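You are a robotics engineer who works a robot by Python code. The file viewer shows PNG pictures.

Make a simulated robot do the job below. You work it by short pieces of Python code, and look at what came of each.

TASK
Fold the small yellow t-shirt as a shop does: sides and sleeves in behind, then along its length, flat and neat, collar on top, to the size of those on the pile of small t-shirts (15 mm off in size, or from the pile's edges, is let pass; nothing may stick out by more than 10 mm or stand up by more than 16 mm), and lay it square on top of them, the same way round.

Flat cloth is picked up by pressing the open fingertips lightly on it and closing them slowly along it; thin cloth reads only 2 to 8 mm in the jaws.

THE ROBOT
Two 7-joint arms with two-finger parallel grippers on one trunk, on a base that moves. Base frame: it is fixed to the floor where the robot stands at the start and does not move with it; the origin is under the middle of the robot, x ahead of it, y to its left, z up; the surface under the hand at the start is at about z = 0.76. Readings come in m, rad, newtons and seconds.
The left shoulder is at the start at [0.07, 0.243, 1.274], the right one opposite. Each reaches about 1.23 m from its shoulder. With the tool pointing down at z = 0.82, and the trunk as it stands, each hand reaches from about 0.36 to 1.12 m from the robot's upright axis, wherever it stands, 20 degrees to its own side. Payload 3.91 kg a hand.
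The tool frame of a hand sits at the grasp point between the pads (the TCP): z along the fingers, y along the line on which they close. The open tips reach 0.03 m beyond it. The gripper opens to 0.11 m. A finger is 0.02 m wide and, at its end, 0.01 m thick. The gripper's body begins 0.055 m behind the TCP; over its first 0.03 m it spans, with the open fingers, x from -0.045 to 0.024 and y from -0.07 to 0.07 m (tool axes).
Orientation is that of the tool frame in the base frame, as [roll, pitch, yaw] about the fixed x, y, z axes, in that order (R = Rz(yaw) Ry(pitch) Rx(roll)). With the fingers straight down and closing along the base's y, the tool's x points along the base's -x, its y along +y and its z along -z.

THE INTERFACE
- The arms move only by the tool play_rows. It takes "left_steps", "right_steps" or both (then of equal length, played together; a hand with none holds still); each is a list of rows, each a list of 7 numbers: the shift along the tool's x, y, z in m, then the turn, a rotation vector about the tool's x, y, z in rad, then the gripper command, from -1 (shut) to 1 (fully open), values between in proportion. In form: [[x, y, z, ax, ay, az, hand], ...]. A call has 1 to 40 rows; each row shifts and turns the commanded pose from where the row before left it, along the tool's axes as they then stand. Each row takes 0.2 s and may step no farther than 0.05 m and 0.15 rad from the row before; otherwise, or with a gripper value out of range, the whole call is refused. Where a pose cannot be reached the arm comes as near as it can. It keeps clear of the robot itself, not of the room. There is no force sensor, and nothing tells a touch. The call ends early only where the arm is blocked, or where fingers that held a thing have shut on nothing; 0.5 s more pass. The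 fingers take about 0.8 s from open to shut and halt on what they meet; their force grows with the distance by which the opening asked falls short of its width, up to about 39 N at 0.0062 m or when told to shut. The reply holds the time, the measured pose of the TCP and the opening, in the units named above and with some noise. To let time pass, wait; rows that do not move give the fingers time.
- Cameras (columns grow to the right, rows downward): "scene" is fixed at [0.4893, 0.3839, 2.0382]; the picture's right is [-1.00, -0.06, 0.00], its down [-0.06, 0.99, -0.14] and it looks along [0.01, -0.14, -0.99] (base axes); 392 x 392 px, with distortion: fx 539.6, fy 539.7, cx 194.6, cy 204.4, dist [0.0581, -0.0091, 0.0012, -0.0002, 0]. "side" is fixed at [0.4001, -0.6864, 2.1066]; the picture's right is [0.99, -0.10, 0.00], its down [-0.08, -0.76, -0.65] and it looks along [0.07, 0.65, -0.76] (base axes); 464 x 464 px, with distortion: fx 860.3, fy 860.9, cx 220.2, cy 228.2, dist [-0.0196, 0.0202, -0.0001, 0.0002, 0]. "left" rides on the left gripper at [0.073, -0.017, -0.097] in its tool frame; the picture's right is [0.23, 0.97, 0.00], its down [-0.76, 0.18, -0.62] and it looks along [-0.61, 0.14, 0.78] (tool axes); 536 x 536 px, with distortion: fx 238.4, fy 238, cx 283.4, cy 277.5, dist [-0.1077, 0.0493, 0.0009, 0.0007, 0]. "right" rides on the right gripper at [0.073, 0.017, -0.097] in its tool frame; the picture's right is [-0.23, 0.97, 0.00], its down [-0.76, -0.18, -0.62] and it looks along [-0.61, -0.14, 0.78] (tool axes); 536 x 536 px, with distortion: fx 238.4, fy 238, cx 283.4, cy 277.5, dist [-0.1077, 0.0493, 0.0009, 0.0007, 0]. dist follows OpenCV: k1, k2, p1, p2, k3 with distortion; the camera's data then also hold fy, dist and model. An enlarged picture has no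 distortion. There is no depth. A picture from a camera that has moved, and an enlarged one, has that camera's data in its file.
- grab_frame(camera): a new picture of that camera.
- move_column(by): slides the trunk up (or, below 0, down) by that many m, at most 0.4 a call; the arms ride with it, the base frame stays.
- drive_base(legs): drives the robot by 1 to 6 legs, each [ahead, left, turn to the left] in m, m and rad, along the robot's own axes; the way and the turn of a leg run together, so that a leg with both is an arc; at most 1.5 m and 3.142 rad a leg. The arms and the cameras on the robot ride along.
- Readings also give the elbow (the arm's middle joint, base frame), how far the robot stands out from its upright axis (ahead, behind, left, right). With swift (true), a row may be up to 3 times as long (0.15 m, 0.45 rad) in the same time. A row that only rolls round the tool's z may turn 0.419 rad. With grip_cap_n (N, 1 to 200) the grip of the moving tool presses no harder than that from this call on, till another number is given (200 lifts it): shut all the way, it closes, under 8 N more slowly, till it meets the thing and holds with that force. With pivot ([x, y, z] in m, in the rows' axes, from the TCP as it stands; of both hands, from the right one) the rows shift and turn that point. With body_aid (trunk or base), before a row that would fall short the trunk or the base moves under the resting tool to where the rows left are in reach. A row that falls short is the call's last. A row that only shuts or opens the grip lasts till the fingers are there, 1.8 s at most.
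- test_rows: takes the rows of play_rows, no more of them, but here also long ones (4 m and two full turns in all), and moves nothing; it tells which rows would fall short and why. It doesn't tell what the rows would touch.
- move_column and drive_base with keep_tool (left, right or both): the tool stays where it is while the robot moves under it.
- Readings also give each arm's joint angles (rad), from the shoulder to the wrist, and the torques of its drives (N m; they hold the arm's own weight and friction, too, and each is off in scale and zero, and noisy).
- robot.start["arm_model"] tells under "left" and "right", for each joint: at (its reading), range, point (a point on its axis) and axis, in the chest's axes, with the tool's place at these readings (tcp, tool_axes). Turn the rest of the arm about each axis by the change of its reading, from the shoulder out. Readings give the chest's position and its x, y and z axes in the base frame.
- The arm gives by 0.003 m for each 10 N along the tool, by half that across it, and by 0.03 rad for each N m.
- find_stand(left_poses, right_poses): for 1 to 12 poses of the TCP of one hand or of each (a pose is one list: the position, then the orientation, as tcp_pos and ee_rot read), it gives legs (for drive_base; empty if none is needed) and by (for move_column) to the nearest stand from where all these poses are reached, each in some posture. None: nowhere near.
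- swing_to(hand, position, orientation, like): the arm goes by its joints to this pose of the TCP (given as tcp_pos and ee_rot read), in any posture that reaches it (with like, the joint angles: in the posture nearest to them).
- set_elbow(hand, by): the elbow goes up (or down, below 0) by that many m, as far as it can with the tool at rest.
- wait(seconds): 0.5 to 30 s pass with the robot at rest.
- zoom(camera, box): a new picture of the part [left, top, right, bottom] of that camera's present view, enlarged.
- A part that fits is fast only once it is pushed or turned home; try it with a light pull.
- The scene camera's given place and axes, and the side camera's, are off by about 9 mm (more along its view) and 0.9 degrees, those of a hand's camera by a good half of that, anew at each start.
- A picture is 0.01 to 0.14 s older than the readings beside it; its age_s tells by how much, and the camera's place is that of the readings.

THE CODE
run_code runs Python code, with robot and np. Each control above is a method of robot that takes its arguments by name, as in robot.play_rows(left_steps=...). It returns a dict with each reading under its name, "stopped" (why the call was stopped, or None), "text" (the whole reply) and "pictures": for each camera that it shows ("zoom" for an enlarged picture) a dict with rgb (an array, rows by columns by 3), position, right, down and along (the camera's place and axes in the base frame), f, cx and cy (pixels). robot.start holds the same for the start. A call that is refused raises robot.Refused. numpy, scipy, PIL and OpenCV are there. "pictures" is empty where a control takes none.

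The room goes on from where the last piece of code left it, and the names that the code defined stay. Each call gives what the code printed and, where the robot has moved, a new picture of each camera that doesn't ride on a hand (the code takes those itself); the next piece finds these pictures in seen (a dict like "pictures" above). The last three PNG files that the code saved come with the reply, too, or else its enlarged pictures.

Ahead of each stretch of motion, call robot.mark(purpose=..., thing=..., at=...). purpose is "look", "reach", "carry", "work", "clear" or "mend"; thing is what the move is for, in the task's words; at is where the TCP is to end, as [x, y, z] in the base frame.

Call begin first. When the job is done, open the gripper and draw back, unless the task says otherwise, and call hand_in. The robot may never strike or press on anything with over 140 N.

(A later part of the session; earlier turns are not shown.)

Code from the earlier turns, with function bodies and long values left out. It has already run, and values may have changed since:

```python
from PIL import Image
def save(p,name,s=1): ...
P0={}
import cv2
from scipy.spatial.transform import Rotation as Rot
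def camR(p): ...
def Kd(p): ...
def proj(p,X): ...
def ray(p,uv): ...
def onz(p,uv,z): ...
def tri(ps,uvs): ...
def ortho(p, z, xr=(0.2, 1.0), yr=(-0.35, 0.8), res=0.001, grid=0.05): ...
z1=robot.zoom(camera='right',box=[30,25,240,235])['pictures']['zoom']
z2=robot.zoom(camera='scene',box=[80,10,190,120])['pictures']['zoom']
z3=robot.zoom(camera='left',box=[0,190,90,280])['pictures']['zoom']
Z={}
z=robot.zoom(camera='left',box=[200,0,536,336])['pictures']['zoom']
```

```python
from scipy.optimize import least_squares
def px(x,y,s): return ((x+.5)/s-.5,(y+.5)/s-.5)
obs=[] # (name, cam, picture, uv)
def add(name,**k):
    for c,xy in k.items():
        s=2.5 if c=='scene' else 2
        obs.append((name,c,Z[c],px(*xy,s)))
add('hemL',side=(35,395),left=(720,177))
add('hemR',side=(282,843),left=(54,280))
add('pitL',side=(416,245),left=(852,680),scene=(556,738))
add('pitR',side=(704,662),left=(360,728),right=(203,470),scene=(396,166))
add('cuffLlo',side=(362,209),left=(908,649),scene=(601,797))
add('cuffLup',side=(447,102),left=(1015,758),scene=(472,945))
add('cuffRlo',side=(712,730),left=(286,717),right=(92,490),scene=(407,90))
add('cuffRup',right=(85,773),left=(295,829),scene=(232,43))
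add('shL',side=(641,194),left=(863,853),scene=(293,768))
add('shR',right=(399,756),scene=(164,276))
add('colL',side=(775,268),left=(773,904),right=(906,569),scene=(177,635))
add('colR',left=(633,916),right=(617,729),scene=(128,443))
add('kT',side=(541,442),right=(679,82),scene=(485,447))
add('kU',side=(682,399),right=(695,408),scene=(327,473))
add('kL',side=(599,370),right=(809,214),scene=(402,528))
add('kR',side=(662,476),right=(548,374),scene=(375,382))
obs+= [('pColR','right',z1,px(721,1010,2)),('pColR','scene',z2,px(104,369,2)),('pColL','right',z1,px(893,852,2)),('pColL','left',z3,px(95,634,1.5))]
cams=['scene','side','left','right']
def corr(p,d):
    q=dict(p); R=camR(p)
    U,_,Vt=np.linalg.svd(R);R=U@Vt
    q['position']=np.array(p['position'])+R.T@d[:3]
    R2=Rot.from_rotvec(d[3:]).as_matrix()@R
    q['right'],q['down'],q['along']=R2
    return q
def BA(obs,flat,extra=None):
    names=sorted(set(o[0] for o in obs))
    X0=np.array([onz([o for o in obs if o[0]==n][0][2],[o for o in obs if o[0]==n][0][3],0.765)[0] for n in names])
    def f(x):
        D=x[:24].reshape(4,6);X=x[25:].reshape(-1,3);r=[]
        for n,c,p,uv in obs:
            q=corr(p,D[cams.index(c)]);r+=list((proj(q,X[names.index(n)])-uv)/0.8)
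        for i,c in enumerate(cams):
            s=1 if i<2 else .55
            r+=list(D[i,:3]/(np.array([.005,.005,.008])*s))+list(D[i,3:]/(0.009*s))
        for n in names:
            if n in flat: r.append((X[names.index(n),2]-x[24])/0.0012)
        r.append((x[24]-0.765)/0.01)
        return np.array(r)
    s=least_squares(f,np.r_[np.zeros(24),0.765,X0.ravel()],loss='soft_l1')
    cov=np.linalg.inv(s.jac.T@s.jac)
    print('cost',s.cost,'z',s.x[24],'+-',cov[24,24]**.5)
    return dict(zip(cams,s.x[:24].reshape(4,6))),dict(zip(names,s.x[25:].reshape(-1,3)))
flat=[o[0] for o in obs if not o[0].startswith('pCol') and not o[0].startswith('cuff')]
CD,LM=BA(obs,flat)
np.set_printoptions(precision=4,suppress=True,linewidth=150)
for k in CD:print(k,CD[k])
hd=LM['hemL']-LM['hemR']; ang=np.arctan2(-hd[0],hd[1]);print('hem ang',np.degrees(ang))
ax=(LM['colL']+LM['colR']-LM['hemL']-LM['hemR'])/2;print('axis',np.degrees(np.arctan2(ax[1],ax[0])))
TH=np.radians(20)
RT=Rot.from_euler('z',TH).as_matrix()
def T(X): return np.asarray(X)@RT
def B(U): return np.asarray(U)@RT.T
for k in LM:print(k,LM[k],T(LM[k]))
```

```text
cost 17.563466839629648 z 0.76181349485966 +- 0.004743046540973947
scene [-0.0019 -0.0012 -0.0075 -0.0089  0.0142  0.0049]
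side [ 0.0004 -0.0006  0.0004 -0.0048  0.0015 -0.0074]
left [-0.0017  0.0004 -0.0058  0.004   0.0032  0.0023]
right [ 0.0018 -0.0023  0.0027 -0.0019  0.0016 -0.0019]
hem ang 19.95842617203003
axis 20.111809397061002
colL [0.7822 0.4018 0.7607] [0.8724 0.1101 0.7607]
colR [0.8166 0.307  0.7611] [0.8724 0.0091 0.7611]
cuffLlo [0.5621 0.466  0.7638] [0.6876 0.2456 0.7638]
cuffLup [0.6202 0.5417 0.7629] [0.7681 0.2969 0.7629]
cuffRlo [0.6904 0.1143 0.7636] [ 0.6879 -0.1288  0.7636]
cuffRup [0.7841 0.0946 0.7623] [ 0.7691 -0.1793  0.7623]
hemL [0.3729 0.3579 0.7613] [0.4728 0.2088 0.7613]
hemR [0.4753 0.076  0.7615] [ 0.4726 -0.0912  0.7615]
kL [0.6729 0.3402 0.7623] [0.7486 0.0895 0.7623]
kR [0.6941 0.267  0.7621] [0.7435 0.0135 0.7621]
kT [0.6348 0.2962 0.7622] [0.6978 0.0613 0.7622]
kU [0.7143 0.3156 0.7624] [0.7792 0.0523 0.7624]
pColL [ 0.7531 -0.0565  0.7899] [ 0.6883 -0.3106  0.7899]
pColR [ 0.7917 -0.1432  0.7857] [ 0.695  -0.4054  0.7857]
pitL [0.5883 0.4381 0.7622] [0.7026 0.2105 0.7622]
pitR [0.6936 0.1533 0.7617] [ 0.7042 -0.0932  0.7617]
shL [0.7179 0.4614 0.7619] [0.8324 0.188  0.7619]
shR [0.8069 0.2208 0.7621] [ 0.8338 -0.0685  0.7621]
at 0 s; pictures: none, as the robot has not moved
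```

```python
def orthoT(p,z,ur=(0.35,1.0),vr=(-0.6,0.5),res=0.001,grid=0.05):
    xs=np.arange(ur[1],ur[0],-res);ys=np.arange(vr[1],vr[0],-res)
    X,Y=np.meshgrid(xs,ys,indexing='ij')
    uv=np.nan_to_num(proj(p,B(np.stack([X,Y,np.full_like(X,z)],-1))),nan=-10).astype(np.float32)
    im=cv2.remap(p['rgb'],uv[...,0],uv[...,1],cv2.INTER_CUBIC)
    if grid:
        o=im.copy()
        for x in np.arange(np.ceil(ur[0]/grid)*grid,ur[1],grid):
            r=int(round((ur[1]-x)/res));cv2.line(o,(0,r),(im.shape[1],r),(255,255,255),1)
            for q in (im,o):cv2.putText(q,'%.2f'%x,(2,r-2),0,0.4,(0,0,255),1)
        for y in np.arange(np.ceil(vr[0]/grid)*grid,vr[1],grid):
            c=int(round((vr[1]-y)/res));cv2.line(o,(c,0),(c,im.shape[0]),(255,255,255),1)
            for q in (im,o):cv2.putText(q,'%.2f'%y,(c+2,12),0,0.4,(0,0,255),1)
        im=cv2.addWeighted(im,0.75,o,0.25,0)
    return im
C=lambda p,c: corr(p,CD[c])
a=orthoT(C(z1,'right'),0.79,(0.44,0.76),(-0.5,-0.22),0.0005,0.02)
b=orthoT(C(z2,'scene'),0.79,(0.44,0.76),(-0.5,-0.22),0.0005,0.02)
Image.fromarray(np.hstack([a,b])).save('a.png')
a=orthoT(C(P0['left'],'left'),0.76,(0.3,1.05),(-0.75,0.6),0.00125);b=orthoT(C(P0['right'],'right'),0.76,(0.3,1.05),(-0.75,0.6),0.00125);c=orthoT(C(P0['scene'],'scene'),0.76,(0.3,1.05),(-0.75,0.6),0.00125)
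Image.fromarray(np.vstack([a,b])).save('b.png');Image.fromarray(c).save('c.png')
for nm,pp in dict(farR=[(C(z1,'right'),px(580,1020,2)),(C(z2,'scene'),px(138,237,2))],nearR=[(C(z1,'right'),px(99,560,2)),(C(z2,'scene'),px(592,118,2))],farL=[(C(z1,'right'),px(908,712,2)),(C(z3,'left'),px(121,530,1.5))],botL=[(C(z1,'right'),px(940,712,2)),(C(z3,'left'),px(238,485,1.5))]).items():
    X,e=tri([p for p,_ in pp],[u for _,u in pp]);print(nm,T(X),e)
```

```text
farR [ 0.6701 -0.4441  0.7949] [np.float64(0.0008536413853617093), np.float64(0.0008536413853617665)]
nearR [ 0.5072 -0.4438  0.7876] [np.float64(0.0024072577013469483), np.float64(0.0024072577013469565)]
farL [ 0.6607 -0.2759  0.7912] [np.float64(0.00024859611640247475), np.float64(0.0002485961164025481)]
botL [ 0.6662 -0.2785  0.761 ] [np.float64(0.0004604906213566704), np.float64(0.0004604906213569869)]
at 0 s; pictures: a.png, b.png, c.png
```

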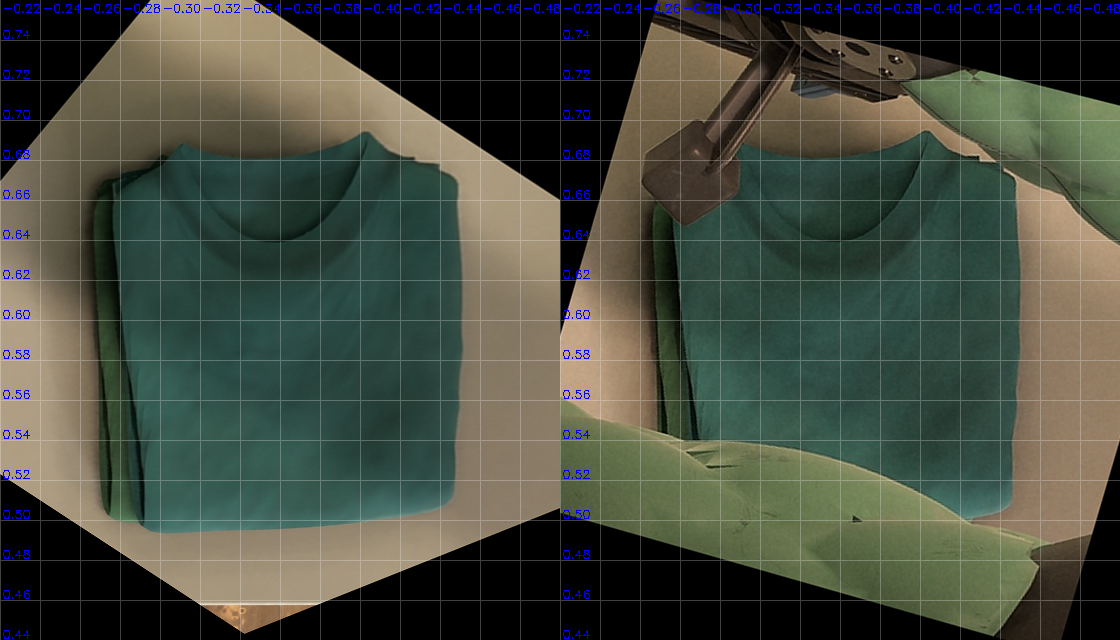

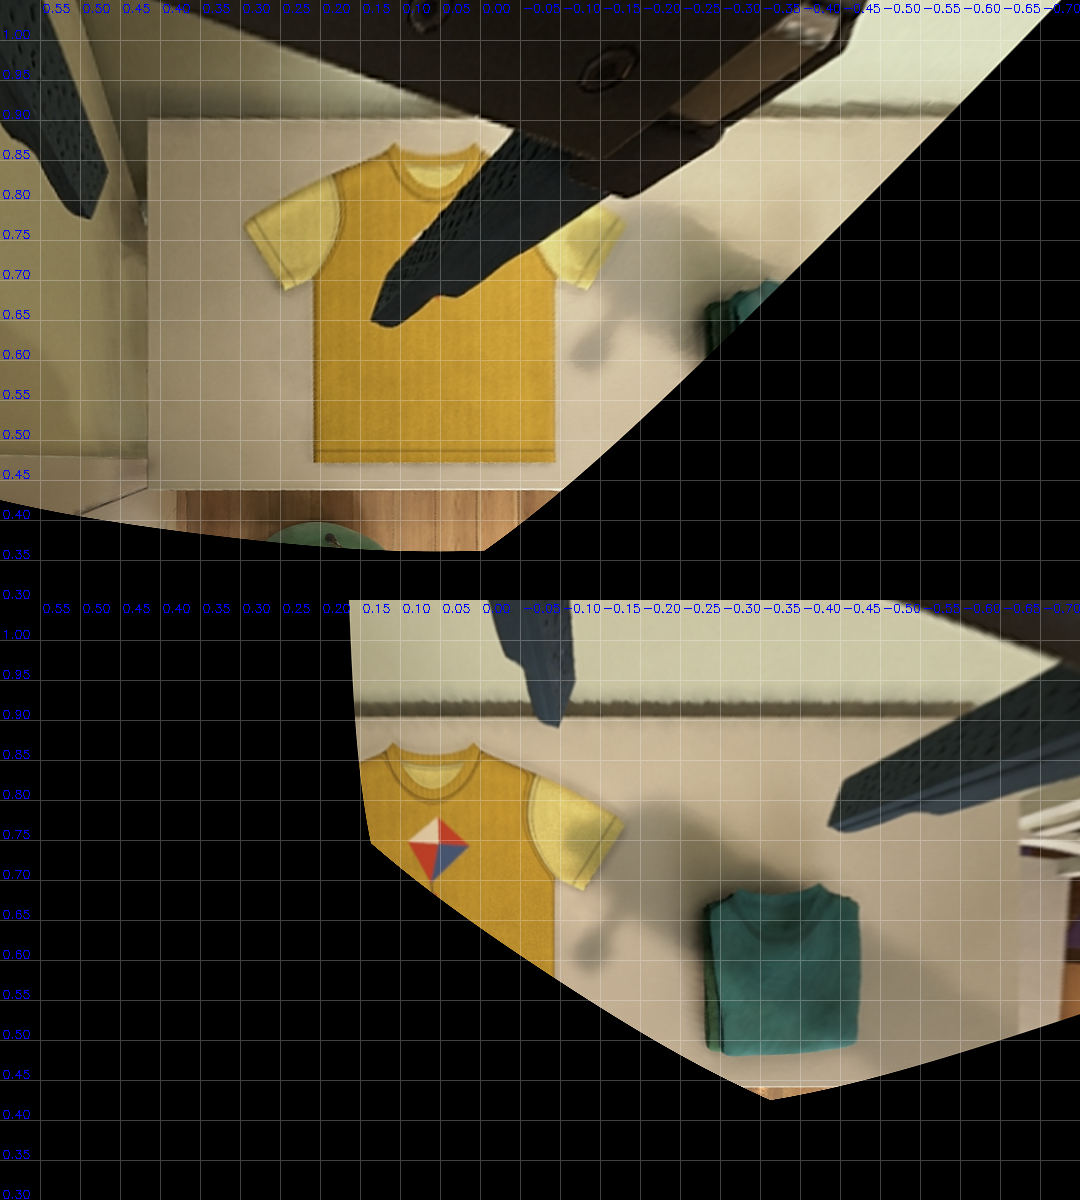

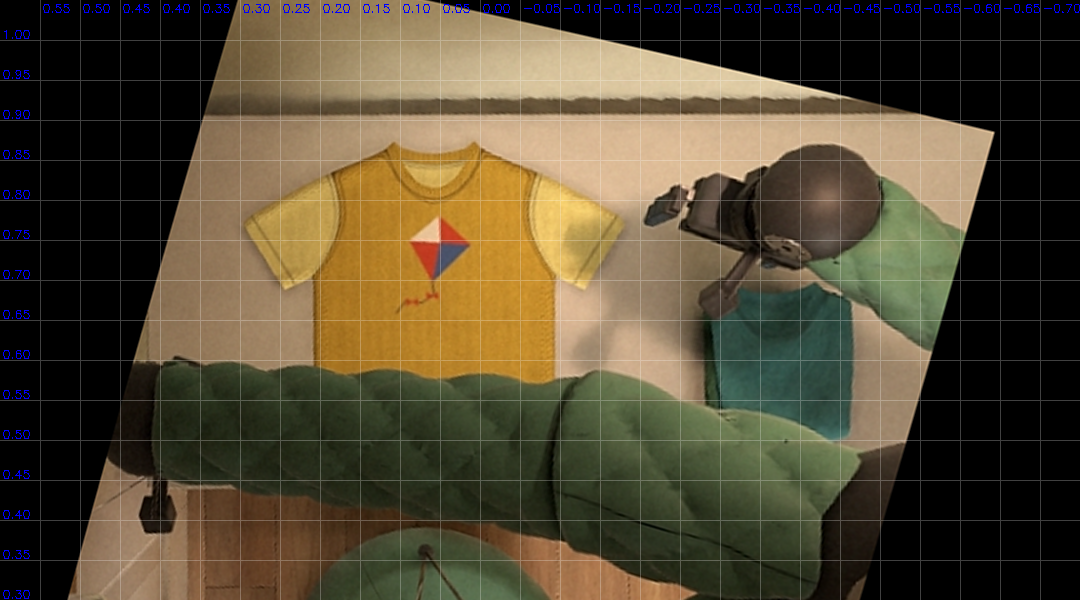

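```python
from scipy.spatial.transform import Slerp
from scipy.interpolate import PchipInterpolator
sc=C(P0['scene'],'scene');lf=C(P0['left'],'left');sd=C(P0['side'],'side')
print('door foot',T(onz(sc,[(290,338),(390,312)],0.0)),T(onz(lf,[(318,40)],0.0)),T(onz(sd,[(60,405),(118,385)],0.0)))
# room corner line from side and left cameras
def plane(p,a,b):
    v=ray(p,[a,b]);n=np.cross(v[0],v[1]);n/=np.linalg.norm(n);return n,n@p['position']
n1,d1=plane(sd,(303,10),(293,140)); n2,d2=plane(lf,px(620,480,1.8),px(668,605,1.8))
for z in (0.8,1.2):
    xy=np.linalg.solve(np.array([n1[:2],n2[:2]]),np.array([d1-n1[2]*z,d2-n2[2]*z]));print('corner',T(np.r_[xy,z]))
def ori(yaw=0,tu=0,tv=0):
    # table-frame tool orientation. yaw: deg CCW from 'camera toward robot, closing along v'. tu,tv: wrist leans toward +u / +v (deg)
    R0=Rot.from_euler('z',np.radians(yaw))*Rot.from_matrix(np.diag([-1.,1,-1]))
    L=Rot.from_rotvec(np.radians([-tv,tu,0]))
    return Rot.from_matrix(RT)*L*R0
cmd={h:[np.array(robot.start[h+'_tcp_pos'],float),Rot.from_euler('xyz',robot.start[h+'_ee_rot']),1.0] for h in('left','right')}
def gcmd(w): return float(np.clip(w/0.055-1,-1,1))
def torows(h,poses,start=None):
    p,R,g=start or cmd[h];rows=[]
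    for q,S,gg in poses:
        rows.append([*map(float,R.inv().apply(q-p)),*map(float,(R.inv()*S).as_rotvec()),float(gg)]);p,R=q,S
    return rows
def tip2tcp(U,R): return B(U)-R.apply([0,0,0.03])
def tipT(p,R): return T(np.asarray(p)+R.apply([0,0,0.03]))
def path(h,keys,start=None):
    # keys: (row index, tip position in table frame, R, grip)
    p,R,g=start or cmd[h]
    ts=[0]+[k[0] for k in keys];Ps=[tipT(p,R)]+[np.array(k[1],float) for k in keys];Rs=[R]+[k[2] for k in keys];G=[g]+[k[3] for k in keys]
    f=PchipInterpolator(ts,np.array(Ps));sl=Slerp(ts,Rot.concatenate(Rs))
    out=[]
    for i in range(1,ts[-1]+1):
        S=sl(i);out.append((tip2tcp(f(i),S),S,np.interp(i,ts,G)))
    return out
def chk(rows):
    a=np.array(rows);return len(a),round(np.linalg.norm(a[:,:3],axis=1).max(),4),round(np.linalg.norm(a[:,3:6],axis=1).max(),3)
def show(r):
    for h in('left','right'):
        R=Rot.from_euler('xyz',r[h+'_ee_rot']);p=np.array(r[h+'_tcp_pos'])
        print(h,'tip',tipT(p,R),'err',T(p-cmd[h][0]),'rot err',round((R*cmd[h][1].inv()).magnitude(),4),'w',r[h+'_grip_width'],'elbow',T(r[h+'_elbow']),'\n   q',r[h+'_joint angles'],'tau',r[h+'_joint torques'])
    print('t',r['t'],'stopped',r['stopped'],'chest',r['chest position'])
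def play(L=None,R=None,test=False,quiet=False,**kw):
    global last
    a={}
    if L is not None:a['left_steps']=torows('left',L)
    if R is not None:a['right_steps']=torows('right',R)
    if not quiet: print({k:chk(v) for k,v in a.items()})
    if test:
        r=robot.test_rows(**a);print(r['text']);return r
    r=robot.play_rows(**a,**kw);last=r
    if r['stopped']: print('STOPPED',r['text'])
    if L is not None:cmd['left']=list(L[-1])
    if R is not None:cmd['right']=list(R[-1])
    if not quiet: show(r)
    return r
VF=0.059-0.087
gL=np.array([0.829,VF,0.76]);gR=np.array([0.488,VF,0.76])
L=path('left',[(8,[0.72,0.13,0.98],ori(-5),0.4),(16,gL+[0,0,0.06],ori(0),gcmd(0.045))])
R=path('right',[(8,[0.54,-0.12,0.95],ori(-5),0.4),(16,gR+[0,0,0.06],ori(0),gcmd(0.045))])
r=play(L,R,test=True)
print(r.keys())
```

```text
door foot [[ 0.3333  0.4585  0.    ]
 [-0.0461  0.4677  0.    ]] [[0.3237 0.4701 0.    ]] [[0.2512 0.4737 0.    ]
 [0.418  0.4616 0.    ]]
corner [0.9354 0.4705 0.8   ]
corner [0.9456 0.4879 1.2   ]
{'left_steps': (16, np.float64(0.0357), np.float64(0.033)), 'right_steps': (16, np.float64(0.0315), np.float64(0.033))}
left hand would fall short: row 6, 7, 8, 9, 10, 11, 12, 13, 14, 15, 16 (row 6: the arm would meet the robot's body; short by 0.019 m and 0.017 rad; another posture of the arm reaches the last pose; with body_aid the robot looks for a place from which the rows are in reach)
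dict_keys(['stopped', 'text', 'left hand would fall short', 'pictures'])
at 0 s; pictures: scene, side
```

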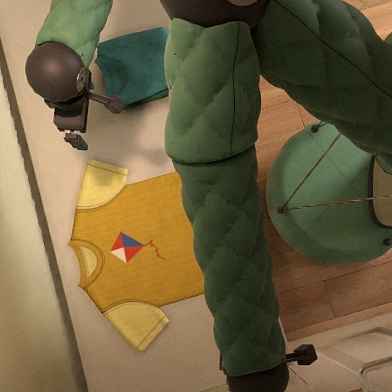

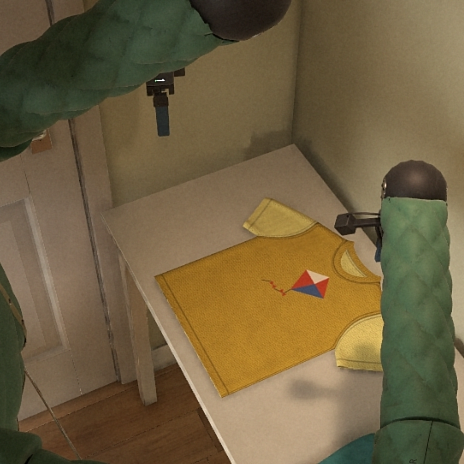

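```python
AM=robot.start['arm_model']
CH=[np.array(robot.start['chest position']),np.array(robot.start['chest axes']).T]
def fk(h,q,ch=None):
    ch=ch or CH;m=AM[h];R=np.eye(3);t=np.zeros(3);pts=[];axs=[]
    for i in range(7):
        a=np.array(m['axis'][i]);a=a/np.linalg.norm(a);p=np.array(m['point'][i])
        pts.append(R@p+t);axs.append(R@a)
        Ri=Rot.from_rotvec(a*(q[i]-m['at'][i])).as_matrix()
        t=R@(p-Ri@p)+t;R=R@Ri
    tcp=R@np.array(m['tcp'])+t;Rt=R@np.array(m['tool_axes']).T
    return ch[1]@tcp+ch[0],ch[1]@Rt,np.array(pts)@ch[1].T+ch[0],np.array(axs)@ch[1].T
for h in('left','right'):
    p,R,pts,_=fk(h,robot.start[h+'_joint angles']);print(p,robot.start[h+'_tcp_pos'],pts[3],robot.start[h+'_elbow']);print(R);print(T(pts))
def jac(h,q,ch=None):
    p,R,pts,axs=fk(h,q,ch);return np.vstack([np.cross(axs,p-pts).T,axs.T]),p,R,pts
def ik(h,p,R,q0,n=60,ch=None):
    q=np.array(q0,float);rg=np.array(AM[h]['range'])
    for _ in range(n):
        J,pp,RR,pts=jac(h,q,ch);e=np.r_[p-pp,(R*Rot.from_matrix(RR).inv()).as_rotvec()]
        if np.linalg.norm(e)<1e-5:break
        d=J.T@np.linalg.solve(J@J.T+1e-4*np.eye(6),e);d*=min(1,0.3/np.abs(d).max());q=np.clip(q+d,rg[:,0],rg[:,1])
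    return q,np.linalg.norm(e),pts
def fam(h,tip,R,N=60):
    rg=np.array(AM[h]['range']);out=[];rs=np.random.RandomState(0)
    for _ in range(N):
        q,e,pts=ik(h,tip2tcp(tip,R),R,rs.uniform(rg[:,0],rg[:,1]))
        if e<1e-3:out.append((q,T(pts[3])))
    out.sort(key=lambda o:(np.sign(o[0][5]),o[1][1]))
    lastq=None
    for q,e in out:
        if lastq is None or np.abs(q-lastq).max()>0.25: print(np.round(q,2),np.round(e,2));lastq=q
print('L grasp');fam('left',gL,ori(0))
print('R grasp');fam('right',gR,ori(0))
print('L start');fam('left',tipT(*cmd['left'][:2]),cmd['left'][1])
```

```text
[0.4017 0.4905 1.1059] [0.412, 0.4906, 1.1007] [0.4828 0.0973 1.5945] [0.483, 0.098, 1.594]
[[-1.      0.0032  0.0092]
 [ 0.0032  1.      0.0005]
 [-0.0092  0.0005 -1.    ]]
[[ 0.1191  0.1225  1.2745]
 [ 0.1488  0.2039  1.2745]
 [ 0.2414  0.1142  1.3729]
 [ 0.4869 -0.0737  1.5945]
 [ 0.5296  0.0563  1.504 ]
 [ 0.5435  0.3241  1.2959]
 [ 0.5441  0.3239  1.2409]]
[0.7253 0.0748 1.0798] [0.7359, 0.0745, 1.0718] [ 0.584  -0.4028  1.2115] [0.584, -0.403, 1.212]
[[-1.      0.0003  0.01  ]
 [ 0.0003  1.      0.0027]
 [-0.01    0.0027 -1.    ]]
[[ 0.0125 -0.1704  1.2745]
 [-0.0172 -0.2518  1.2745]
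 [ 0.1039 -0.358   1.2545]
 [ 0.411  -0.5783  1.2115]
 [ 0.5266 -0.4631  1.2276]
 [ 0.7052 -0.1776  1.2699]
 [ 0.7058 -0.1776  1.2149]]
L grasp
[ 0.53 -0.4   0.49  1.6  -0.6  -1.89 -0.14] [ 0.35 -0.08  0.85]
[ 0.43  0.17 -0.15  1.6   0.24 -2.    0.52] [0.42 0.2  0.8 ]
[ 1.74  0.58 -2.44  1.6   1.73 -0.8   1.25] [0.68 0.3  1.32]
[ 1.52  0.72 -2.08  1.6   1.51 -1.04  1.26] [0.66 0.37 1.24]
[ 0.76  0.68 -0.94  1.6   0.97 -1.63  1.06] [0.56 0.39 0.97]
[ 1.03  0.77 -1.35  1.6   1.18 -1.42  1.17] [0.61 0.41 1.07]
[ 0.53 -0.4   0.49  1.6   2.54  1.89  3.  ] [ 0.35 -0.08  0.85]
[ 0.43  0.2  -0.18  1.61 -2.86  1.99 -2.59] [0.42 0.21 0.81]
[ 1.8   0.5  -2.57  1.61 -1.3   0.7  -1.93] [0.68 0.27 1.35]
[ 0.51  0.42 -0.46  1.61 -2.54  1.88 -2.34] [0.48 0.31 0.86]
[ 1.67  0.64 -2.32  1.61 -1.5   0.88 -1.88] [0.68 0.33 1.29]
[ 0.66  0.61 -0.77  1.61 -2.27  1.72 -2.15] [0.53 0.37 0.93]
[ 0.92  0.75 -1.18  1.61 -2.04  1.5  -2.01] [0.59 0.41 1.03]
R grasp
[ 0.93  0.28 -1.57  2.    0.94 -1.66  1.33] [ 0.34 -0.51  0.96]
[ 0.64  0.24 -1.29  2.    0.72 -1.88  1.13] [ 0.26 -0.45  0.85]
[ 1.77 -0.09 -2.38  2.    1.39 -0.74  1.74] [ 0.51 -0.36  1.35]
[ 0.86  0.28 -1.5   2.   -2.25  1.71 -1.85] [ 0.32 -0.5   0.93]
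[ 1.49  0.13 -2.11  2.   -1.9   1.11 -1.52] [ 0.47 -0.47  1.21]
[ 0.57  0.22 -1.21  2.   -2.49  1.93 -2.08] [ 0.23 -0.43  0.83]
L start
[ 2.38 -0.25  2.24  2.45 -1.91 -0.76 -1.78] [ 0.47 -0.02  1.65]
[-0.06  2.5  -0.48  2.45  2.03 -0.6   0.42] [0.32 0.5  1.69]
[-0.33  1.17  0.59  2.45  1.49 -2.01  0.68] [0.29 0.69 1.08]
[ 2.81  1.97 -2.55  2.45  1.49 -2.01  0.68] [0.29 0.69 1.08]
[-0.43  1.22  0.65  2.45  1.51 -1.94  0.69] [0.29 0.7  1.11]
[-1.15  1.37  1.24  2.45  1.58 -1.69  0.69] [0.27 0.73 1.23]
[ 1.6   1.76 -1.56  2.45  1.6  -1.6   0.69] [0.27 0.73 1.27]
[2.65 0.01 2.44 2.45 0.83 0.42 1.72] [0.42 0.13 1.74]
[-0.11  2.57 -0.49  2.45 -1.02  0.53 -2.8 ] [0.33 0.47 1.71]
[-0.33  1.17  0.59  2.45 -1.65  2.01 -2.46] [0.29 0.69 1.08]
[ 2.6   1.88 -2.41  2.45 -1.61  1.88 -2.45] [0.28 0.71 1.14]
[ 2.13  1.78 -2.02  2.45 -1.57  1.72 -2.45] [0.27 0.73 1.22]
at 0 s; pictures: none, as the robot has not moved
```

```python
z=robot.zoom(camera='right',box=[0,230,170,400])['pictures']['zoom']; save(z,'a.png',1.8)
rc=C(P0['right'],'right')
for nm,uv in dict(chairtop=(2,415),chairtop2=(60,385),post1=(2,293),post2=(45,268),chairleg=(90,293)).items():
    print(nm,[T(onz(rc,[uv],zz))[0] for zz in (0,0.45,0.9)])
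z=robot.zoom(camera='scene',box=[196,0,392,196])['pictures']['zoom']; save(z,'b.png',2)
Image.fromarray(np.hstack([orthoT(sc,0.0,(-0.6,1.0),(-1.1,0.6),0.003,0.2),orthoT(lf,0.0,(-0.6,1.0),(-1.1,0.6),0.003,0.2)])).save('c.png')
```

```text
chairtop [array([ 1.3367, -4.6841,  0.    ]), array([ 1.0739, -2.9298,  0.45  ]), array([ 0.8111, -1.1755,  0.9   ])]
chairtop2 [array([ 1.3468, -3.4415,  0.    ]), array([ 1.0801, -2.1668,  0.45  ]), array([ 0.8134, -0.8922,  0.9   ])]
post1 [array([ 0.4724, -2.3522,  0.    ]), array([ 0.5432, -1.4979,  0.45  ]), array([ 0.614 , -0.6437,  0.9   ])]
post2 [array([ 0.5242, -1.8816,  0.    ]), array([ 0.575, -1.209,  0.45 ]), array([ 0.6258, -0.5364,  0.9   ])]
chairleg [array([ 0.8052, -1.8476,  0.    ]), array([ 0.7475, -1.1881,  0.45  ]), array([ 0.6899, -0.5286,  0.9   ])]
at 0 s; pictures: a.png, b.png, c.png
```

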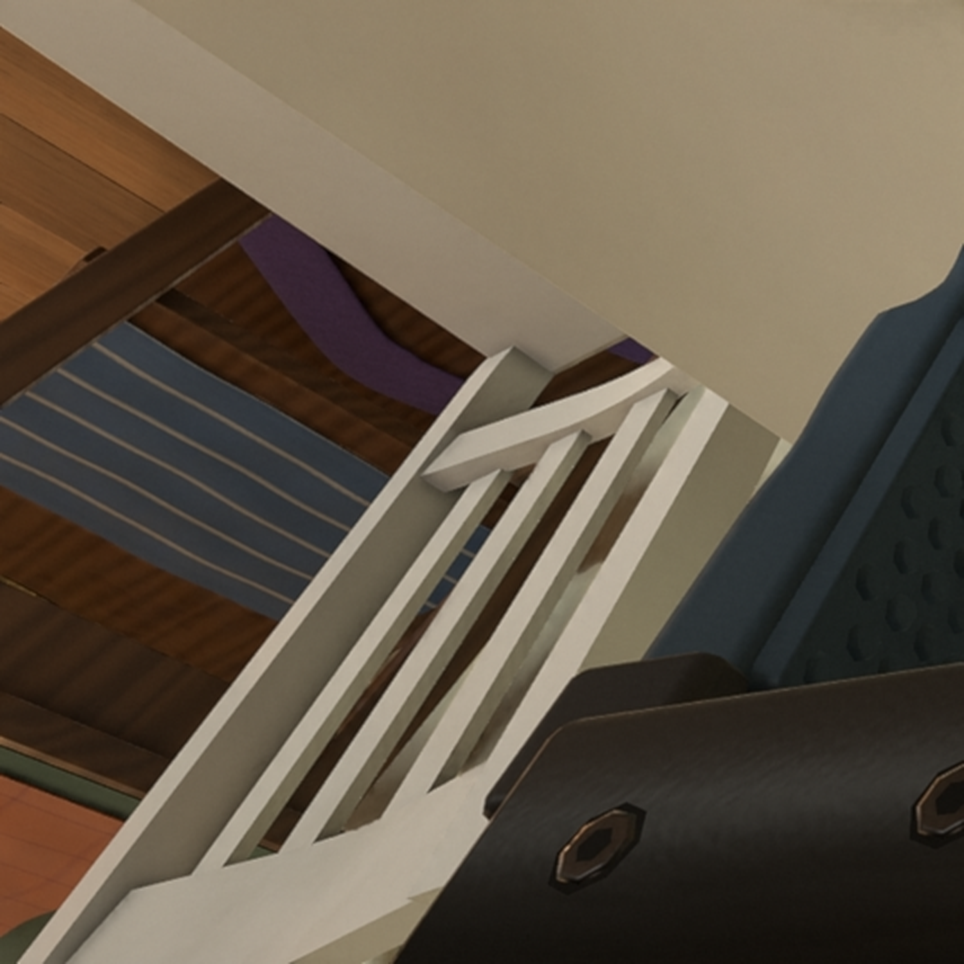

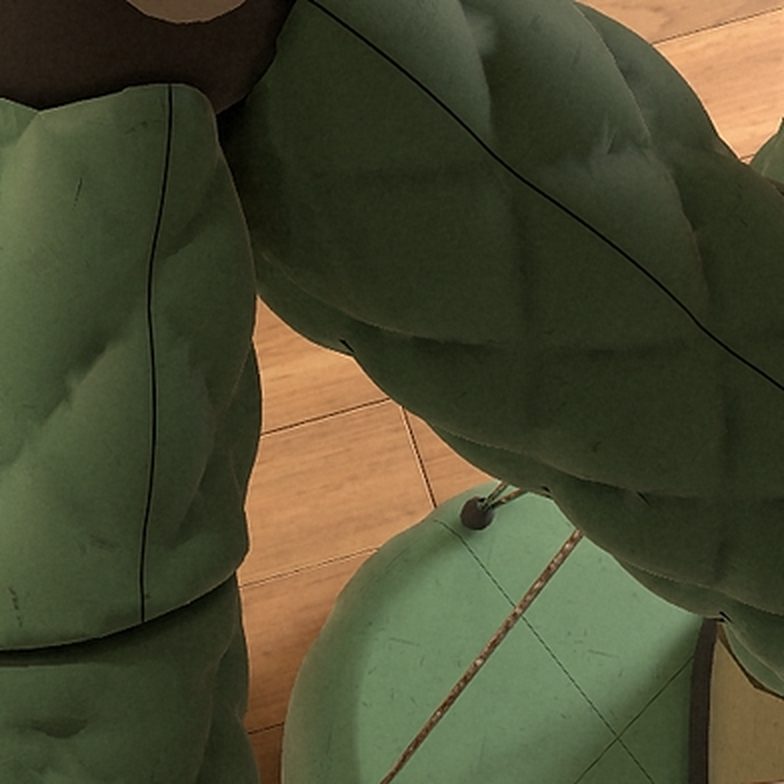

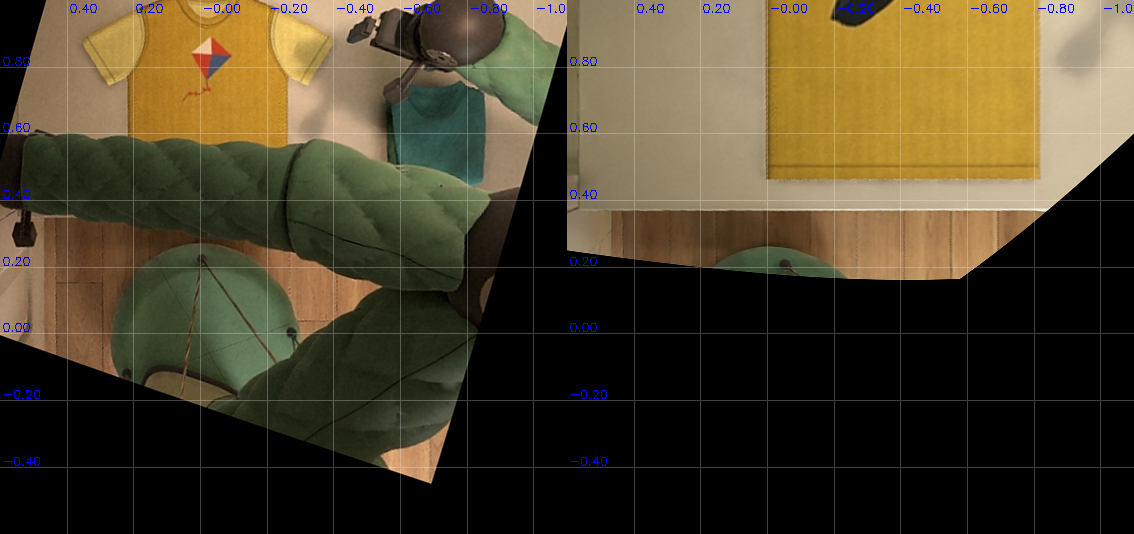

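```python
def chest(u,v,hd,dz=0):
    Rz=Rot.from_euler('z',np.radians(hd+20)).as_matrix()
    return [B([u,v,0])+Rz@(CH[0]+[0,0,dz]),Rz@CH[1]]
KP={'left':[('1a',[.488,.146,.76],ori(0)),('1b',[.86,.17,1.09],ori(-90,-30)),('1c',[.5,.17,.775],ori(-90,-45)),('2a',[.73,.17,.76],ori(-90)),('3a',[.525,-.19,.76],ori(0)),('3b',[.525,.18,.78],ori(0,0,20)),('4b',[.68,-.30,.8],ori(-90))],
'right':[('1a',[.829,.146,.76],ori(0)),('1b',[.86,-.17,1.09],ori(-90,-30)),('1c',[.5,-.17,.775],ori(-90,-45)),('2a',[.81,-.08,.76],ori(90)),('2b',[.53,-.08,.78],ori(90,-45)),('3a',[.645,-.19,.76],ori(180)),('3b',[.645,.18,.78],ori(180,0,20)),('4b',[.68,-.42,.8],ori(90))]}
def ev(st):
    ch=chest(*st);print('STAND',st)
    for h in KP:
        for nm,tip,R in KP[h]:
            sols=[]
            for q3 in (-0.2,-0.7,-1.2,-1.7,-2.3):
                for q7 in(-2,0.3,2.5):
                    q,e,pts=ik(h,tip2tcp(tip,R),R,[0.4-0.55*q3,0.4,q3,1.6,-0.8*q3,-1.4,q7],ch=ch)
                    if e<1e-3 and q[5]<0: sols.append(np.r_[T(pts[3]),q])
            if not sols: print(h,nm,'NONE');continue
            s=np.array(sols);i=s[:,2].argmin();j=s[:,2].argmax()
            print(h[0],nm,'elb v',np.round([s[:,1].min(),s[:,1].max()],2),'low',np.round(s[i],1),'high',np.round(s[j],1))
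for st in [(0.03,-0.33,20,0),(0.03,-0.25,10,0.1)]: ev(st)
```

```text
STAND (0.03, -0.33, 20, 0)
l 1a elb v [0.18 0.44] low [ 0.   0.2  0.8  0.1  0.5 -0.3  2.1  0.6 -2.   0.1] high [ 0.3  0.4  1.3  1.8  0.8 -2.6  2.1  1.3 -0.8  0.9]
l 1b elb v [0.1  0.38] low [ 0.4  0.1  0.9  0.8  0.1 -0.1  1.6  0.3 -1.9 -1.7] high [ 0.3  0.3  1.4  2.   0.6 -2.2  1.6  1.6 -0.8 -0.9]
l 1c elb v [0.04 0.46] low [-0.1  0.   0.8 -0.2  0.3  0.1  2.2  0.5 -1.2 -1.8] high [ 0.1  0.5  1.3  1.7  1.1 -2.6  2.2 -0.2 -0.7  0.3]
l 2a elb v [0.09 0.36] low [ 0.3  0.1  0.8  0.5  0.1 -0.2  1.5  0.2 -2.  -1.7] high [ 0.4  0.3  1.3  1.7  0.6 -2.3  1.5  1.7 -0.9 -1.1]
l 3a elb v [0.09 0.28] low [ 0.2  0.1  0.8  0.4  0.3 -0.9  2.1  0.6 -2.   0.8] high [ 0.5  0.1  1.4  1.9  0.  -2.5  2.1  1.4 -0.6  1.7]
l 3b elb v [0.19 0.45] low [ 0.1  0.2  0.8  0.2  0.5 -0.1  1.9  0.9 -2.   0.1] high [ 0.2  0.4  1.3  1.8  0.9 -2.6  1.9  2.  -0.6  0.2]
l 4b elb v [0.04 0.15] low [ 0.4  0.   0.9  0.7  0.1 -1.1  1.7  0.7 -1.9 -0.7] high [ 0.5  0.1  1.3  1.7 -0.  -2.2  1.7  1.7 -0.9 -0.3]
r 1a elb v [-0.3  -0.22] low [ 0.5 -0.2  1.   0.8 -0.3 -0.3  0.8  0.  -1.7  0.8] high [ 0.6 -0.3  1.2  1.5 -0.1 -2.2  0.8  1.9 -1.1  1.2]
r 1b elb v [-0.66 -0.25] low [ 0.4 -0.3  0.9  0.7 -0.3 -0.   1.9 -0.5 -2.   1.7] high [ 0.7 -0.6  1.5  2.1  0.5 -2.2  1.9  1.3 -1.1 -3. ]
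r 1c elb v [-0.65 -0.26] low [ 0.2 -0.6  0.7 -0.   0.2 -0.9  2.2 -0.6 -1.7  2.7] high [ 0.6 -0.3  1.3  1.7 -0.1 -2.6  2.2  0.8 -1.5 -1.7]
r 2a elb v [-0.56 -0.32] low [ 0.4 -0.3  0.8  0.5 -0.2 -0.1  1.4 -0.2 -2.  -1.1] high [ 0.7 -0.4  1.3  1.7  0.2 -2.4  1.4  1.8 -0.8 -0.2]
r 2b elb v [-0.56 -0.22] low [ 0.2 -0.5  0.7  0.1  0.  -0.9  2.1 -0.7 -1.7 -0.6] high [ 0.6 -0.2  1.4  1.8 -0.2 -2.5  2.1  0.9 -1.4  1.3]
r 3a elb v [-0.69 -0.57] low [ 0.5 -0.7  0.9  0.5  0.5 -0.8  1.9  0.7 -1.9 -1.8] high [ 0.7 -0.6  1.3  1.7  0.5 -2.3  1.9  1.4 -0.9 -1.3]
r 3b elb v [-0.24 -0.19] low [ 0.5 -0.2  1.   0.9 -0.3 -1.   0.9  0.6 -2.  -1.8] high [ 0.6 -0.2  1.2  1.5 -0.3 -2.2  0.9  1.9 -1.4 -1.6]
r 4b elb v [-0.89 -0.78] low [ 0.4 -0.8  0.8  0.2  0.6 -0.3  2.1  0.7 -2.  -0.6] high [ 0.7 -0.8  1.4  1.9  0.9 -2.6  2.1  1.3 -0.8  0. ]
STAND (0.03, -0.25, 10, 0.1)
l 1a elb v [-0.13  0.49] low [ 0.   0.1  0.8 -0.1  0.1  0.1  2.1  0.1 -1.9 -0.2] high [ 0.4  0.4  1.4  1.6  0.8 -2.6  2.1  1.  -0.7  1.3]
l 1b elb v [0.14 0.46] low [ 0.4  0.1  1.   0.6  0.1 -0.   1.8  0.2 -1.8 -1.6] high [ 0.4  0.4  1.6  2.1  0.6 -2.6  1.8  1.4 -0.5 -0.5]
l 1c elb v [0.1  0.52] low [-0.1  0.1  0.9 -0.4  0.2  0.1  2.2  0.4 -1.  -1.7] high [ 0.3  0.5  1.3  1.4  1.  -2.6  2.2 -0.4 -0.9  0.5]
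l 2a elb v [0.13 0.42] low [ 0.2  0.1  0.9  0.3  0.2 -0.1  1.5  0.2 -1.8 -1.6] high [ 0.5  0.4  1.3  1.6  0.6 -2.4  1.5  1.6 -0.7 -0.8]
l 3a elb v [-0.23  0.29] low [ 0.1  0.   0.8  0.   0.1 -0.6  2.   0.1 -1.9  0.5] high [ 0.6  0.1  1.4  1.6  0.1 -2.5  2.   1.2 -0.7  1.9]
l 3b elb v [0.11 0.51] low [ 0.1  0.1  0.8 -0.   0.2  0.2  1.9  0.6 -2.  -0.1] high [ 0.3  0.5  1.4  1.7  1.  -2.6  1.9  1.7 -0.5  0.5]
l 4b elb v [-0.15  0.16] low [ 0.2 -0.1  0.9  0.2 -0.3 -0.5  1.6 -0.2 -1.9 -1.3] high [ 0.6  0.1  1.4  1.6 -0.  -2.3  1.6  1.6 -0.8 -0.1]
r 1a elb v [-0.26 -0.19] low [ 0.5 -0.2  1.   0.8 -0.4 -0.4  0.7  0.  -1.5  0.7] high [ 0.6 -0.2  1.2  1.3 -0.3 -2.2  0.7  1.9 -1.   1.1]
r 1b elb v [-0.66 -0.24] low [ 0.4 -0.4  0.9  0.6 -0.1 -0.3  1.8 -0.1 -1.9  2. ] high [ 0.6 -0.6  1.5  2.   0.4 -2.3  1.8  1.2 -1.  -3. ]
r 1c elb v [-0.67 -0.3 ] low [ 0.1 -0.6  0.8 -0.2  0.3 -0.9  2.1 -0.6 -1.4  2.6] high [ 0.7 -0.4  1.3  1.4 -0.  -2.6  2.1  0.5 -1.6 -1.9]
r 2a elb v [-0.52 -0.3 ] low [ 0.4 -0.3  0.9  0.4 -0.2 -0.2  1.3 -0.1 -1.8 -1.1] high [ 0.7 -0.4  1.3  1.5  0.1 -2.4  1.3  1.8 -0.8 -0.3]
r 2b elb v [-0.58 -0.26] low [ 0.1 -0.5  0.8 -0.1  0.1 -0.9  2.  -0.7 -1.4 -0.6] high [ 0.6 -0.3  1.3  1.5 -0.2 -2.6  2.   0.6 -1.4  1.2]
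r 3a elb v [-0.67 -0.55] low [ 0.3 -0.6  0.9  0.3  0.2 -0.6  1.8  0.4 -1.9 -2.3] high [ 0.7 -0.5  1.3  1.5  0.4 -2.4  1.8  1.3 -0.8 -1.4]
r 3b elb v [-0.22 -0.16] low [ 0.5 -0.2  1.   0.8 -0.3 -1.2  0.9  0.5 -1.9 -1.9] high [ 0.6 -0.2  1.2  1.4 -0.4 -2.2  0.9  1.8 -1.3 -1.7]
r 4b elb v [-0.85 -0.69] low [ 0.3 -0.7  0.9  0.1  0.5 -0.3  1.9  0.5 -1.9 -0.9] high [ 0.6 -0.7  1.4  1.7  0.7 -2.6  1.9  1.3 -0.7 -0.1]
at 0 s; pictures: none, as the robot has not moved
```

```python
KP={'left':[('1a',[.829,-.028,.76],ori(0)),('1b',[.86,.12,1.09],ori(90,-30)),('1c',[.5,.12,.775],ori(90,-45)),('2a',[.81,.03,.76],ori(90)),('2b',[.53,.03,.78],ori(90,-45)),('3a',[.65,.12,.76],ori(180)),('3b',[.65,-.22,.78],ori(180,0,-20)),('4b',[.68,-.30,.8],ori(-90))],
'right':[('1a',[.488,-.028,.76],ori(0)),('1b',[.86,-.22,1.09],ori(90,-30)),('1c',[.5,-.22,.775],ori(90,-45)),('2a',[.73,-.22,.76],ori(90)),('2b',[.6,-.22,.78],ori(90,-45)),('3a',[.52,.12,.76],ori(0)),('3b',[.52,-.22,.78],ori(0,0,-20)),('4b',[.68,-.42,.8],ori(90))]}
def ik3(h,p,R,q0,ch,q3):
    q=np.array(q0,float);q[2]=q3;idx=[0,1,3,4,5,6]
    for _ in range(100):
        J,pp,RR,pts=jac(h,q,ch);e=np.r_[p-pp,(R*Rot.from_matrix(RR).inv()).as_rotvec()]
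        if np.linalg.norm(e)<1e-5:break
        J=J[:,idx];d=J.T@np.linalg.solve(J@J.T+1e-4*np.eye(6),e);d*=min(1,0.2/np.abs(d).max());q[idx]+=d
    q[6]=(q[6]+np.pi)%(2*np.pi)-np.pi
    return q,np.linalg.norm(e),pts
def ev2(st):
    ch=chest(*st);print('STAND',st)
    for h in KP:
        for nm,tip,R in KP[h]:
            s=''
            for q3 in(-0.8,-1.4,-2.1):
                q,e,pts=ik3(h,tip2tcp(tip,R),R,[0.2-0.55*q3,0.4,q3,1.6,-0.6*q3,-1.4,0],ch,q3)
                s+=' | '+(str(np.round(T(pts[3]),2))+str(np.round(q[[1,4,5,6]],1)) if e<1e-3 else 'none')
            print(h[0],nm,s)
ev2((0,-0.4,10,0.0));ev2((0,-0.38,5,0.1))
```

```text
STAND (0, -0.4, 10, 0.0)
l 1a  | [0.36 0.13 0.95][ 0.5  0.8 -1.7  0.4] | [0.39 0.2  1.08][ 0.6  1.2 -1.4  0.6] | [0.45 0.18 1.24][ 0.5  1.7 -1.   0.6]
l 1b  | [0.31 0.28 1.11][ 0.8  1.  -1.5  2. ] | [0.29 0.32 1.24][ 0.9  1.3 -1.2  2.1] | [0.3  0.31 1.39][ 0.9  1.5 -0.9  2.2]
l 1c  | [-0.03  0.38  1.15][ 1.4  0.2 -0.7  2.8] | [0.01 0.39 1.19][ 1.4  0.1 -0.6  2.9] | [0.04 0.39 1.22][ 1.4 -0.  -0.6  3.1]
l 2a  | [0.33 0.17 0.96][ 0.6  0.9 -1.7  1.9] | [0.36 0.23 1.09][ 0.7  1.3 -1.4  2.1] | [0.42 0.22 1.24][ 0.6  1.7 -1.   2.1]
l 2b  | [0.   0.35 1.05][ 1.2  0.2 -0.9  2.6] | [0.06 0.37 1.13][ 1.3  0.1 -0.9  2.9] | [0.13 0.38 1.2 ][ 1.2 -0.  -0.8 -3.1]
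l 3a  | [0.18 0.29 0.99][ 0.9  1.  -1.6 -2.7] | [0.22 0.33 1.12][ 1.   1.2 -1.3 -2.6] | [0.28 0.33 1.24][ 1.   1.5 -1.  -2.5]
l 3b  | [0.29 0.01 0.83][ 0.3  0.3 -2.2 -2.6] | [0.4  0.14 1.  ][ 0.5  0.9 -1.9 -2.1] | [0.5  0.11 1.24][ 0.4  1.3 -1.4 -1.8]
l 4b  | [0.32 0.   0.85][ 0.2  0.6 -2.  -0.8] | [0.42 0.13 1.03][ 0.5  1.1 -1.6 -0.5] | [0.51 0.1  1.27][ 0.4  1.5 -1.1 -0.3]
r 1a  | [ 0.24 -0.42  0.79][-0.3  0.  -2.   1. ] | [ 0.51 -0.52  0.92][ 0.   0.9 -1.7  1.7] | [ 0.62 -0.44  1.23][-0.1  1.5 -1.1  2. ]
r 1b  | [ 0.59 -0.61  1.01][ 0.2  0.4 -1.9 -0.6] | [ 0.64 -0.71  1.22][ 0.4  0.9 -1.6 -0.2] | [ 0.62 -0.67  1.47][ 0.3  1.4 -1.1  0. ]
r 1c  | [ 0.07 -0.59  0.74][-0.  -0.7 -1.5 -0.8] | [ 0.4  -0.71  0.82][ 0.3 -0.2 -1.9 -0.1] | [ 0.62 -0.6   1.1 ][ 0.2  0.4 -1.8  0.7]
r 2a  | [ 0.46 -0.62  0.86][ 0.1  0.6 -1.9 -0.6] | [ 0.58 -0.7   1.02][ 0.3  1.1 -1.5 -0.2] | [ 0.65 -0.64  1.24][ 0.3  1.5 -1.  -0.1]
r 2b  | [ 0.2  -0.61  0.74][ 0.1 -0.5 -1.6 -0.7] | [ 0.47 -0.72  0.88][ 0.4 -0.  -1.8 -0. ] | [ 0.64 -0.63  1.15][ 0.2  0.5 -1.6  0.7]
r 3a  | [ 0.29 -0.31  0.87][-0.5  0.  -1.9  1.1] | [ 0.49 -0.38  0.97][-0.3  0.9 -1.6  1.6] | [ 0.55 -0.32  1.21][-0.4  1.7 -1.1  1.7]
r 3b  | [ 0.32 -0.71  0.78][ 0.3  0.6 -1.7  1.2] | [ 0.52 -0.8   0.96][ 0.5  0.9 -1.3  1.6] | [ 0.64 -0.72  1.22][ 0.4  1.  -0.8  2. ]
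r 4b  | [ 0.43 -0.84  0.89][ 0.6  0.8 -1.9 -0.5] | [ 0.53 -0.9   1.06][ 0.7  1.1 -1.5 -0.2] | [ 0.6  -0.85  1.26][ 0.7  1.4 -1.1 -0.1]
STAND (0, -0.38, 5, 0.1)
l 1a  | [0.36 0.14 1.02][ 0.5  0.8 -1.5  0.4] | [0.41 0.2  1.14][ 0.6  1.2 -1.3  0.6] | [0.48 0.18 1.28][ 0.6  1.6 -0.9  0.6]
l 1b  | [0.3  0.31 1.18][ 0.9  1.  -1.3  2. ] | [0.3  0.34 1.3 ][ 1.   1.1 -1.1  2.2] | [0.32 0.33 1.44][ 1.   1.3 -0.8  2.3]
l 1c  | [0.02 0.38 1.21][ 1.3 -0.1 -0.6  3. ] | [0.07 0.39 1.25][ 1.4 -0.2 -0.7 -3.1] | [0.13 0.4  1.29][ 1.3 -0.3 -0.7 -2.8]
l 2a  | [0.33 0.17 1.03][ 0.6  0.9 -1.5  1.9] | [0.38 0.23 1.15][ 0.7  1.2 -1.3  2.1] | [0.45 0.21 1.28][ 0.7  1.6 -0.9  2.1]
l 2b  | [0.03 0.35 1.12][ 1.1 -0.  -0.8  2.8] | [0.11 0.37 1.19][ 1.2 -0.1 -0.8  3.1] | [0.2  0.37 1.26][ 1.2 -0.2 -0.9 -2.9]
l 3a  | [0.19 0.3  1.08][ 0.9  1.  -1.4 -2.7] | [0.25 0.34 1.19][ 1.   1.2 -1.2 -2.6] | [0.32 0.33 1.3 ][ 1.   1.4 -0.9 -2.5]
l 3b  | [0.27 0.03 0.91][ 0.3  0.2 -2.  -2.5] | [0.4  0.13 1.06][ 0.5  0.8 -1.8 -2. ] | [0.52 0.1  1.26][ 0.4  1.2 -1.4 -1.8]
l 4b  | [0.31 0.02 0.92][ 0.3  0.6 -1.8 -0.8] | [0.42 0.13 1.08][ 0.5  1.  -1.5 -0.5] | [0.53 0.1  1.29][ 0.4  1.3 -1.  -0.3]
r 1a  | [ 0.19 -0.42  0.88][-0.3 -0.1 -1.8  0.9] | [ 0.43 -0.53  0.96][-0.   0.7 -1.7  1.5] | [ 0.59 -0.45  1.22][-0.2  1.3 -1.1  1.9]
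r 1b  | [ 0.52 -0.6   1.04][ 0.1  0.3 -1.8 -0.7] | [ 0.61 -0.7   1.24][ 0.3  0.8 -1.5 -0.2] | [ 0.62 -0.65  1.5 ][ 0.2  1.2 -1.1  0.1]
r 1c  | [ 0.02 -0.59  0.84][-0.  -0.7 -1.3 -0.7] | [ 0.32 -0.72  0.89][ 0.3 -0.3 -1.7 -0.1] | [ 0.56 -0.63  1.11][ 0.2  0.2 -1.7  0.6]
r 2a  | [ 0.4  -0.59  0.93][ 0.1  0.4 -1.7 -0.7] | [ 0.53 -0.67  1.06][ 0.2  1.  -1.5 -0.4] | [ 0.62 -0.62  1.26][ 0.2  1.5 -1.  -0.2]
r 2b  | [ 0.14 -0.6   0.83][ 0.  -0.5 -1.3 -0.7] | [ 0.39 -0.72  0.93][ 0.3 -0.2 -1.6 -0.1] | [ 0.59 -0.64  1.16][ 0.2  0.3 -1.5  0.6]
r 3a  | [ 0.25 -0.3   0.96][-0.5 -0.1 -1.7  1. ] | [ 0.42 -0.37  1.02][-0.3  0.7 -1.5  1.4] | [ 0.52 -0.32  1.21][-0.4  1.5 -1.1  1.6]
r 3b  | [ 0.24 -0.69  0.86][ 0.2  0.5 -1.6  1. ] | [ 0.44 -0.79  1.  ][ 0.5  0.8 -1.2  1.5] | [ 0.6  -0.73  1.23][ 0.3  1.  -0.8  1.9]
r 4b  | [ 0.36 -0.8   0.94][ 0.4  0.7 -1.8 -0.7] | [ 0.48 -0.87  1.1 ][ 0.6  1.  -1.5 -0.4] | [ 0.58 -0.83  1.29][ 0.6  1.3 -1.  -0.1]
at 0 s; pictures: none, as the robot has not moved
```

```python
SH='small yellow t-shirt'
net=B([0,-0.41,0]);th=np.radians(30)
tw=Rot.from_euler('z',-th/2).apply(net)/(np.sin(th/2)/(th/2))
robot.mark(purpose='reach',thing=SH,at=list(map(float,B(gL)+[0,0,0.03])))
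r=robot.drive_base(legs=[[float(tw[0]),float(tw[1]),float(th)]]);last=r
print(r['text'])
def sync(r,hs=('left','right')):
    global CH
    for h in hs: cmd[h][0]=np.array(r[h+'_tcp_pos'],float);cmd[h][1]=Rot.from_euler('xyz',r[h+'_ee_rot'])
    CH=[np.array(r['chest position']),np.array(r['chest axes']).T]
sync(r);show(r);print(T(np.r_[r['robot x, y, heading'][:2],0]))
P1={c:robot.grab_frame(camera=c)['pictures'][c] for c in('left','right')}
save(P1['left'],'l.png',1.5);save(P1['right'],'r.png',1.5)
```

```text
t: 4.2
left_tcp_pos: [0.2421, 0.2557, 1.1]
left_ee_rot: [-3.14, -0.002, -2.599]
left_grip_width: 0.11
left_joint angles: [2.438, -0.211, 2.258, 2.473, -1.936, -0.705, -1.784]
left_joint torques: [44.63, -4.79, -5.16, -5.11, -0.18, 0.24, 0.05]
left_elbow: [0.434, -0.02, 1.667]
right_tcp_pos: [0.734, 0.0666, 1.072]
right_ee_rot: [-3.142, -0.002, -2.599]
right_grip_width: 0.11
right_joint angles: [1.438, 0.368, -1.417, 1.745, 1.459, -1.693, 1.36]
right_joint torques: [52.99, -0.09, 16.25, 3.95, -0.02, 0.32, -0.08]
right_elbow: [0.852, -0.4219, 1.212]
trunk travel left (down, up): [-0.719, 0.221]
robot x, y, heading: [0.1444, -0.3817, 0.543]
stands out: [0.79, 0.27, 0.56, 0.48]
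chest position: [0.1528, -0.3706, 1.2737]
chest axes: [[0.8561, 0.5168, -0.0094], [-0.5168, 0.8561, -0.0013], [0.0073, 0.006, 1.0]]
left tip [0.3149 0.1574 1.07  ] err [0. 0. 0.] rot err 0.0 w 0.11 elbow [ 0.401  -0.1672  1.667 ] 
   q [2.438, -0.211, 2.258, 2.473, -1.936, -0.705, -1.784] tau [44.63, -4.79, -5.16, -5.11, -0.18, 0.24, 0.05]
right tip [ 0.7125 -0.1885  1.042 ] err [0. 0. 0.] rot err 0.0 w 0.11 elbow [ 0.6563 -0.6879  1.212 ] 
   q [1.438, 0.368, -1.417, 1.745, 1.459, -1.693, 1.36] tau [52.99, -0.09, 16.25, 3.95, -0.02, 0.32, -0.08]
t 4.2 stopped None chest [0.1528, -0.3706, 1.2737]
[ 0.0051 -0.4081  0.    ]
at 4 s; pictures: scene, side, l.png, r.png
```

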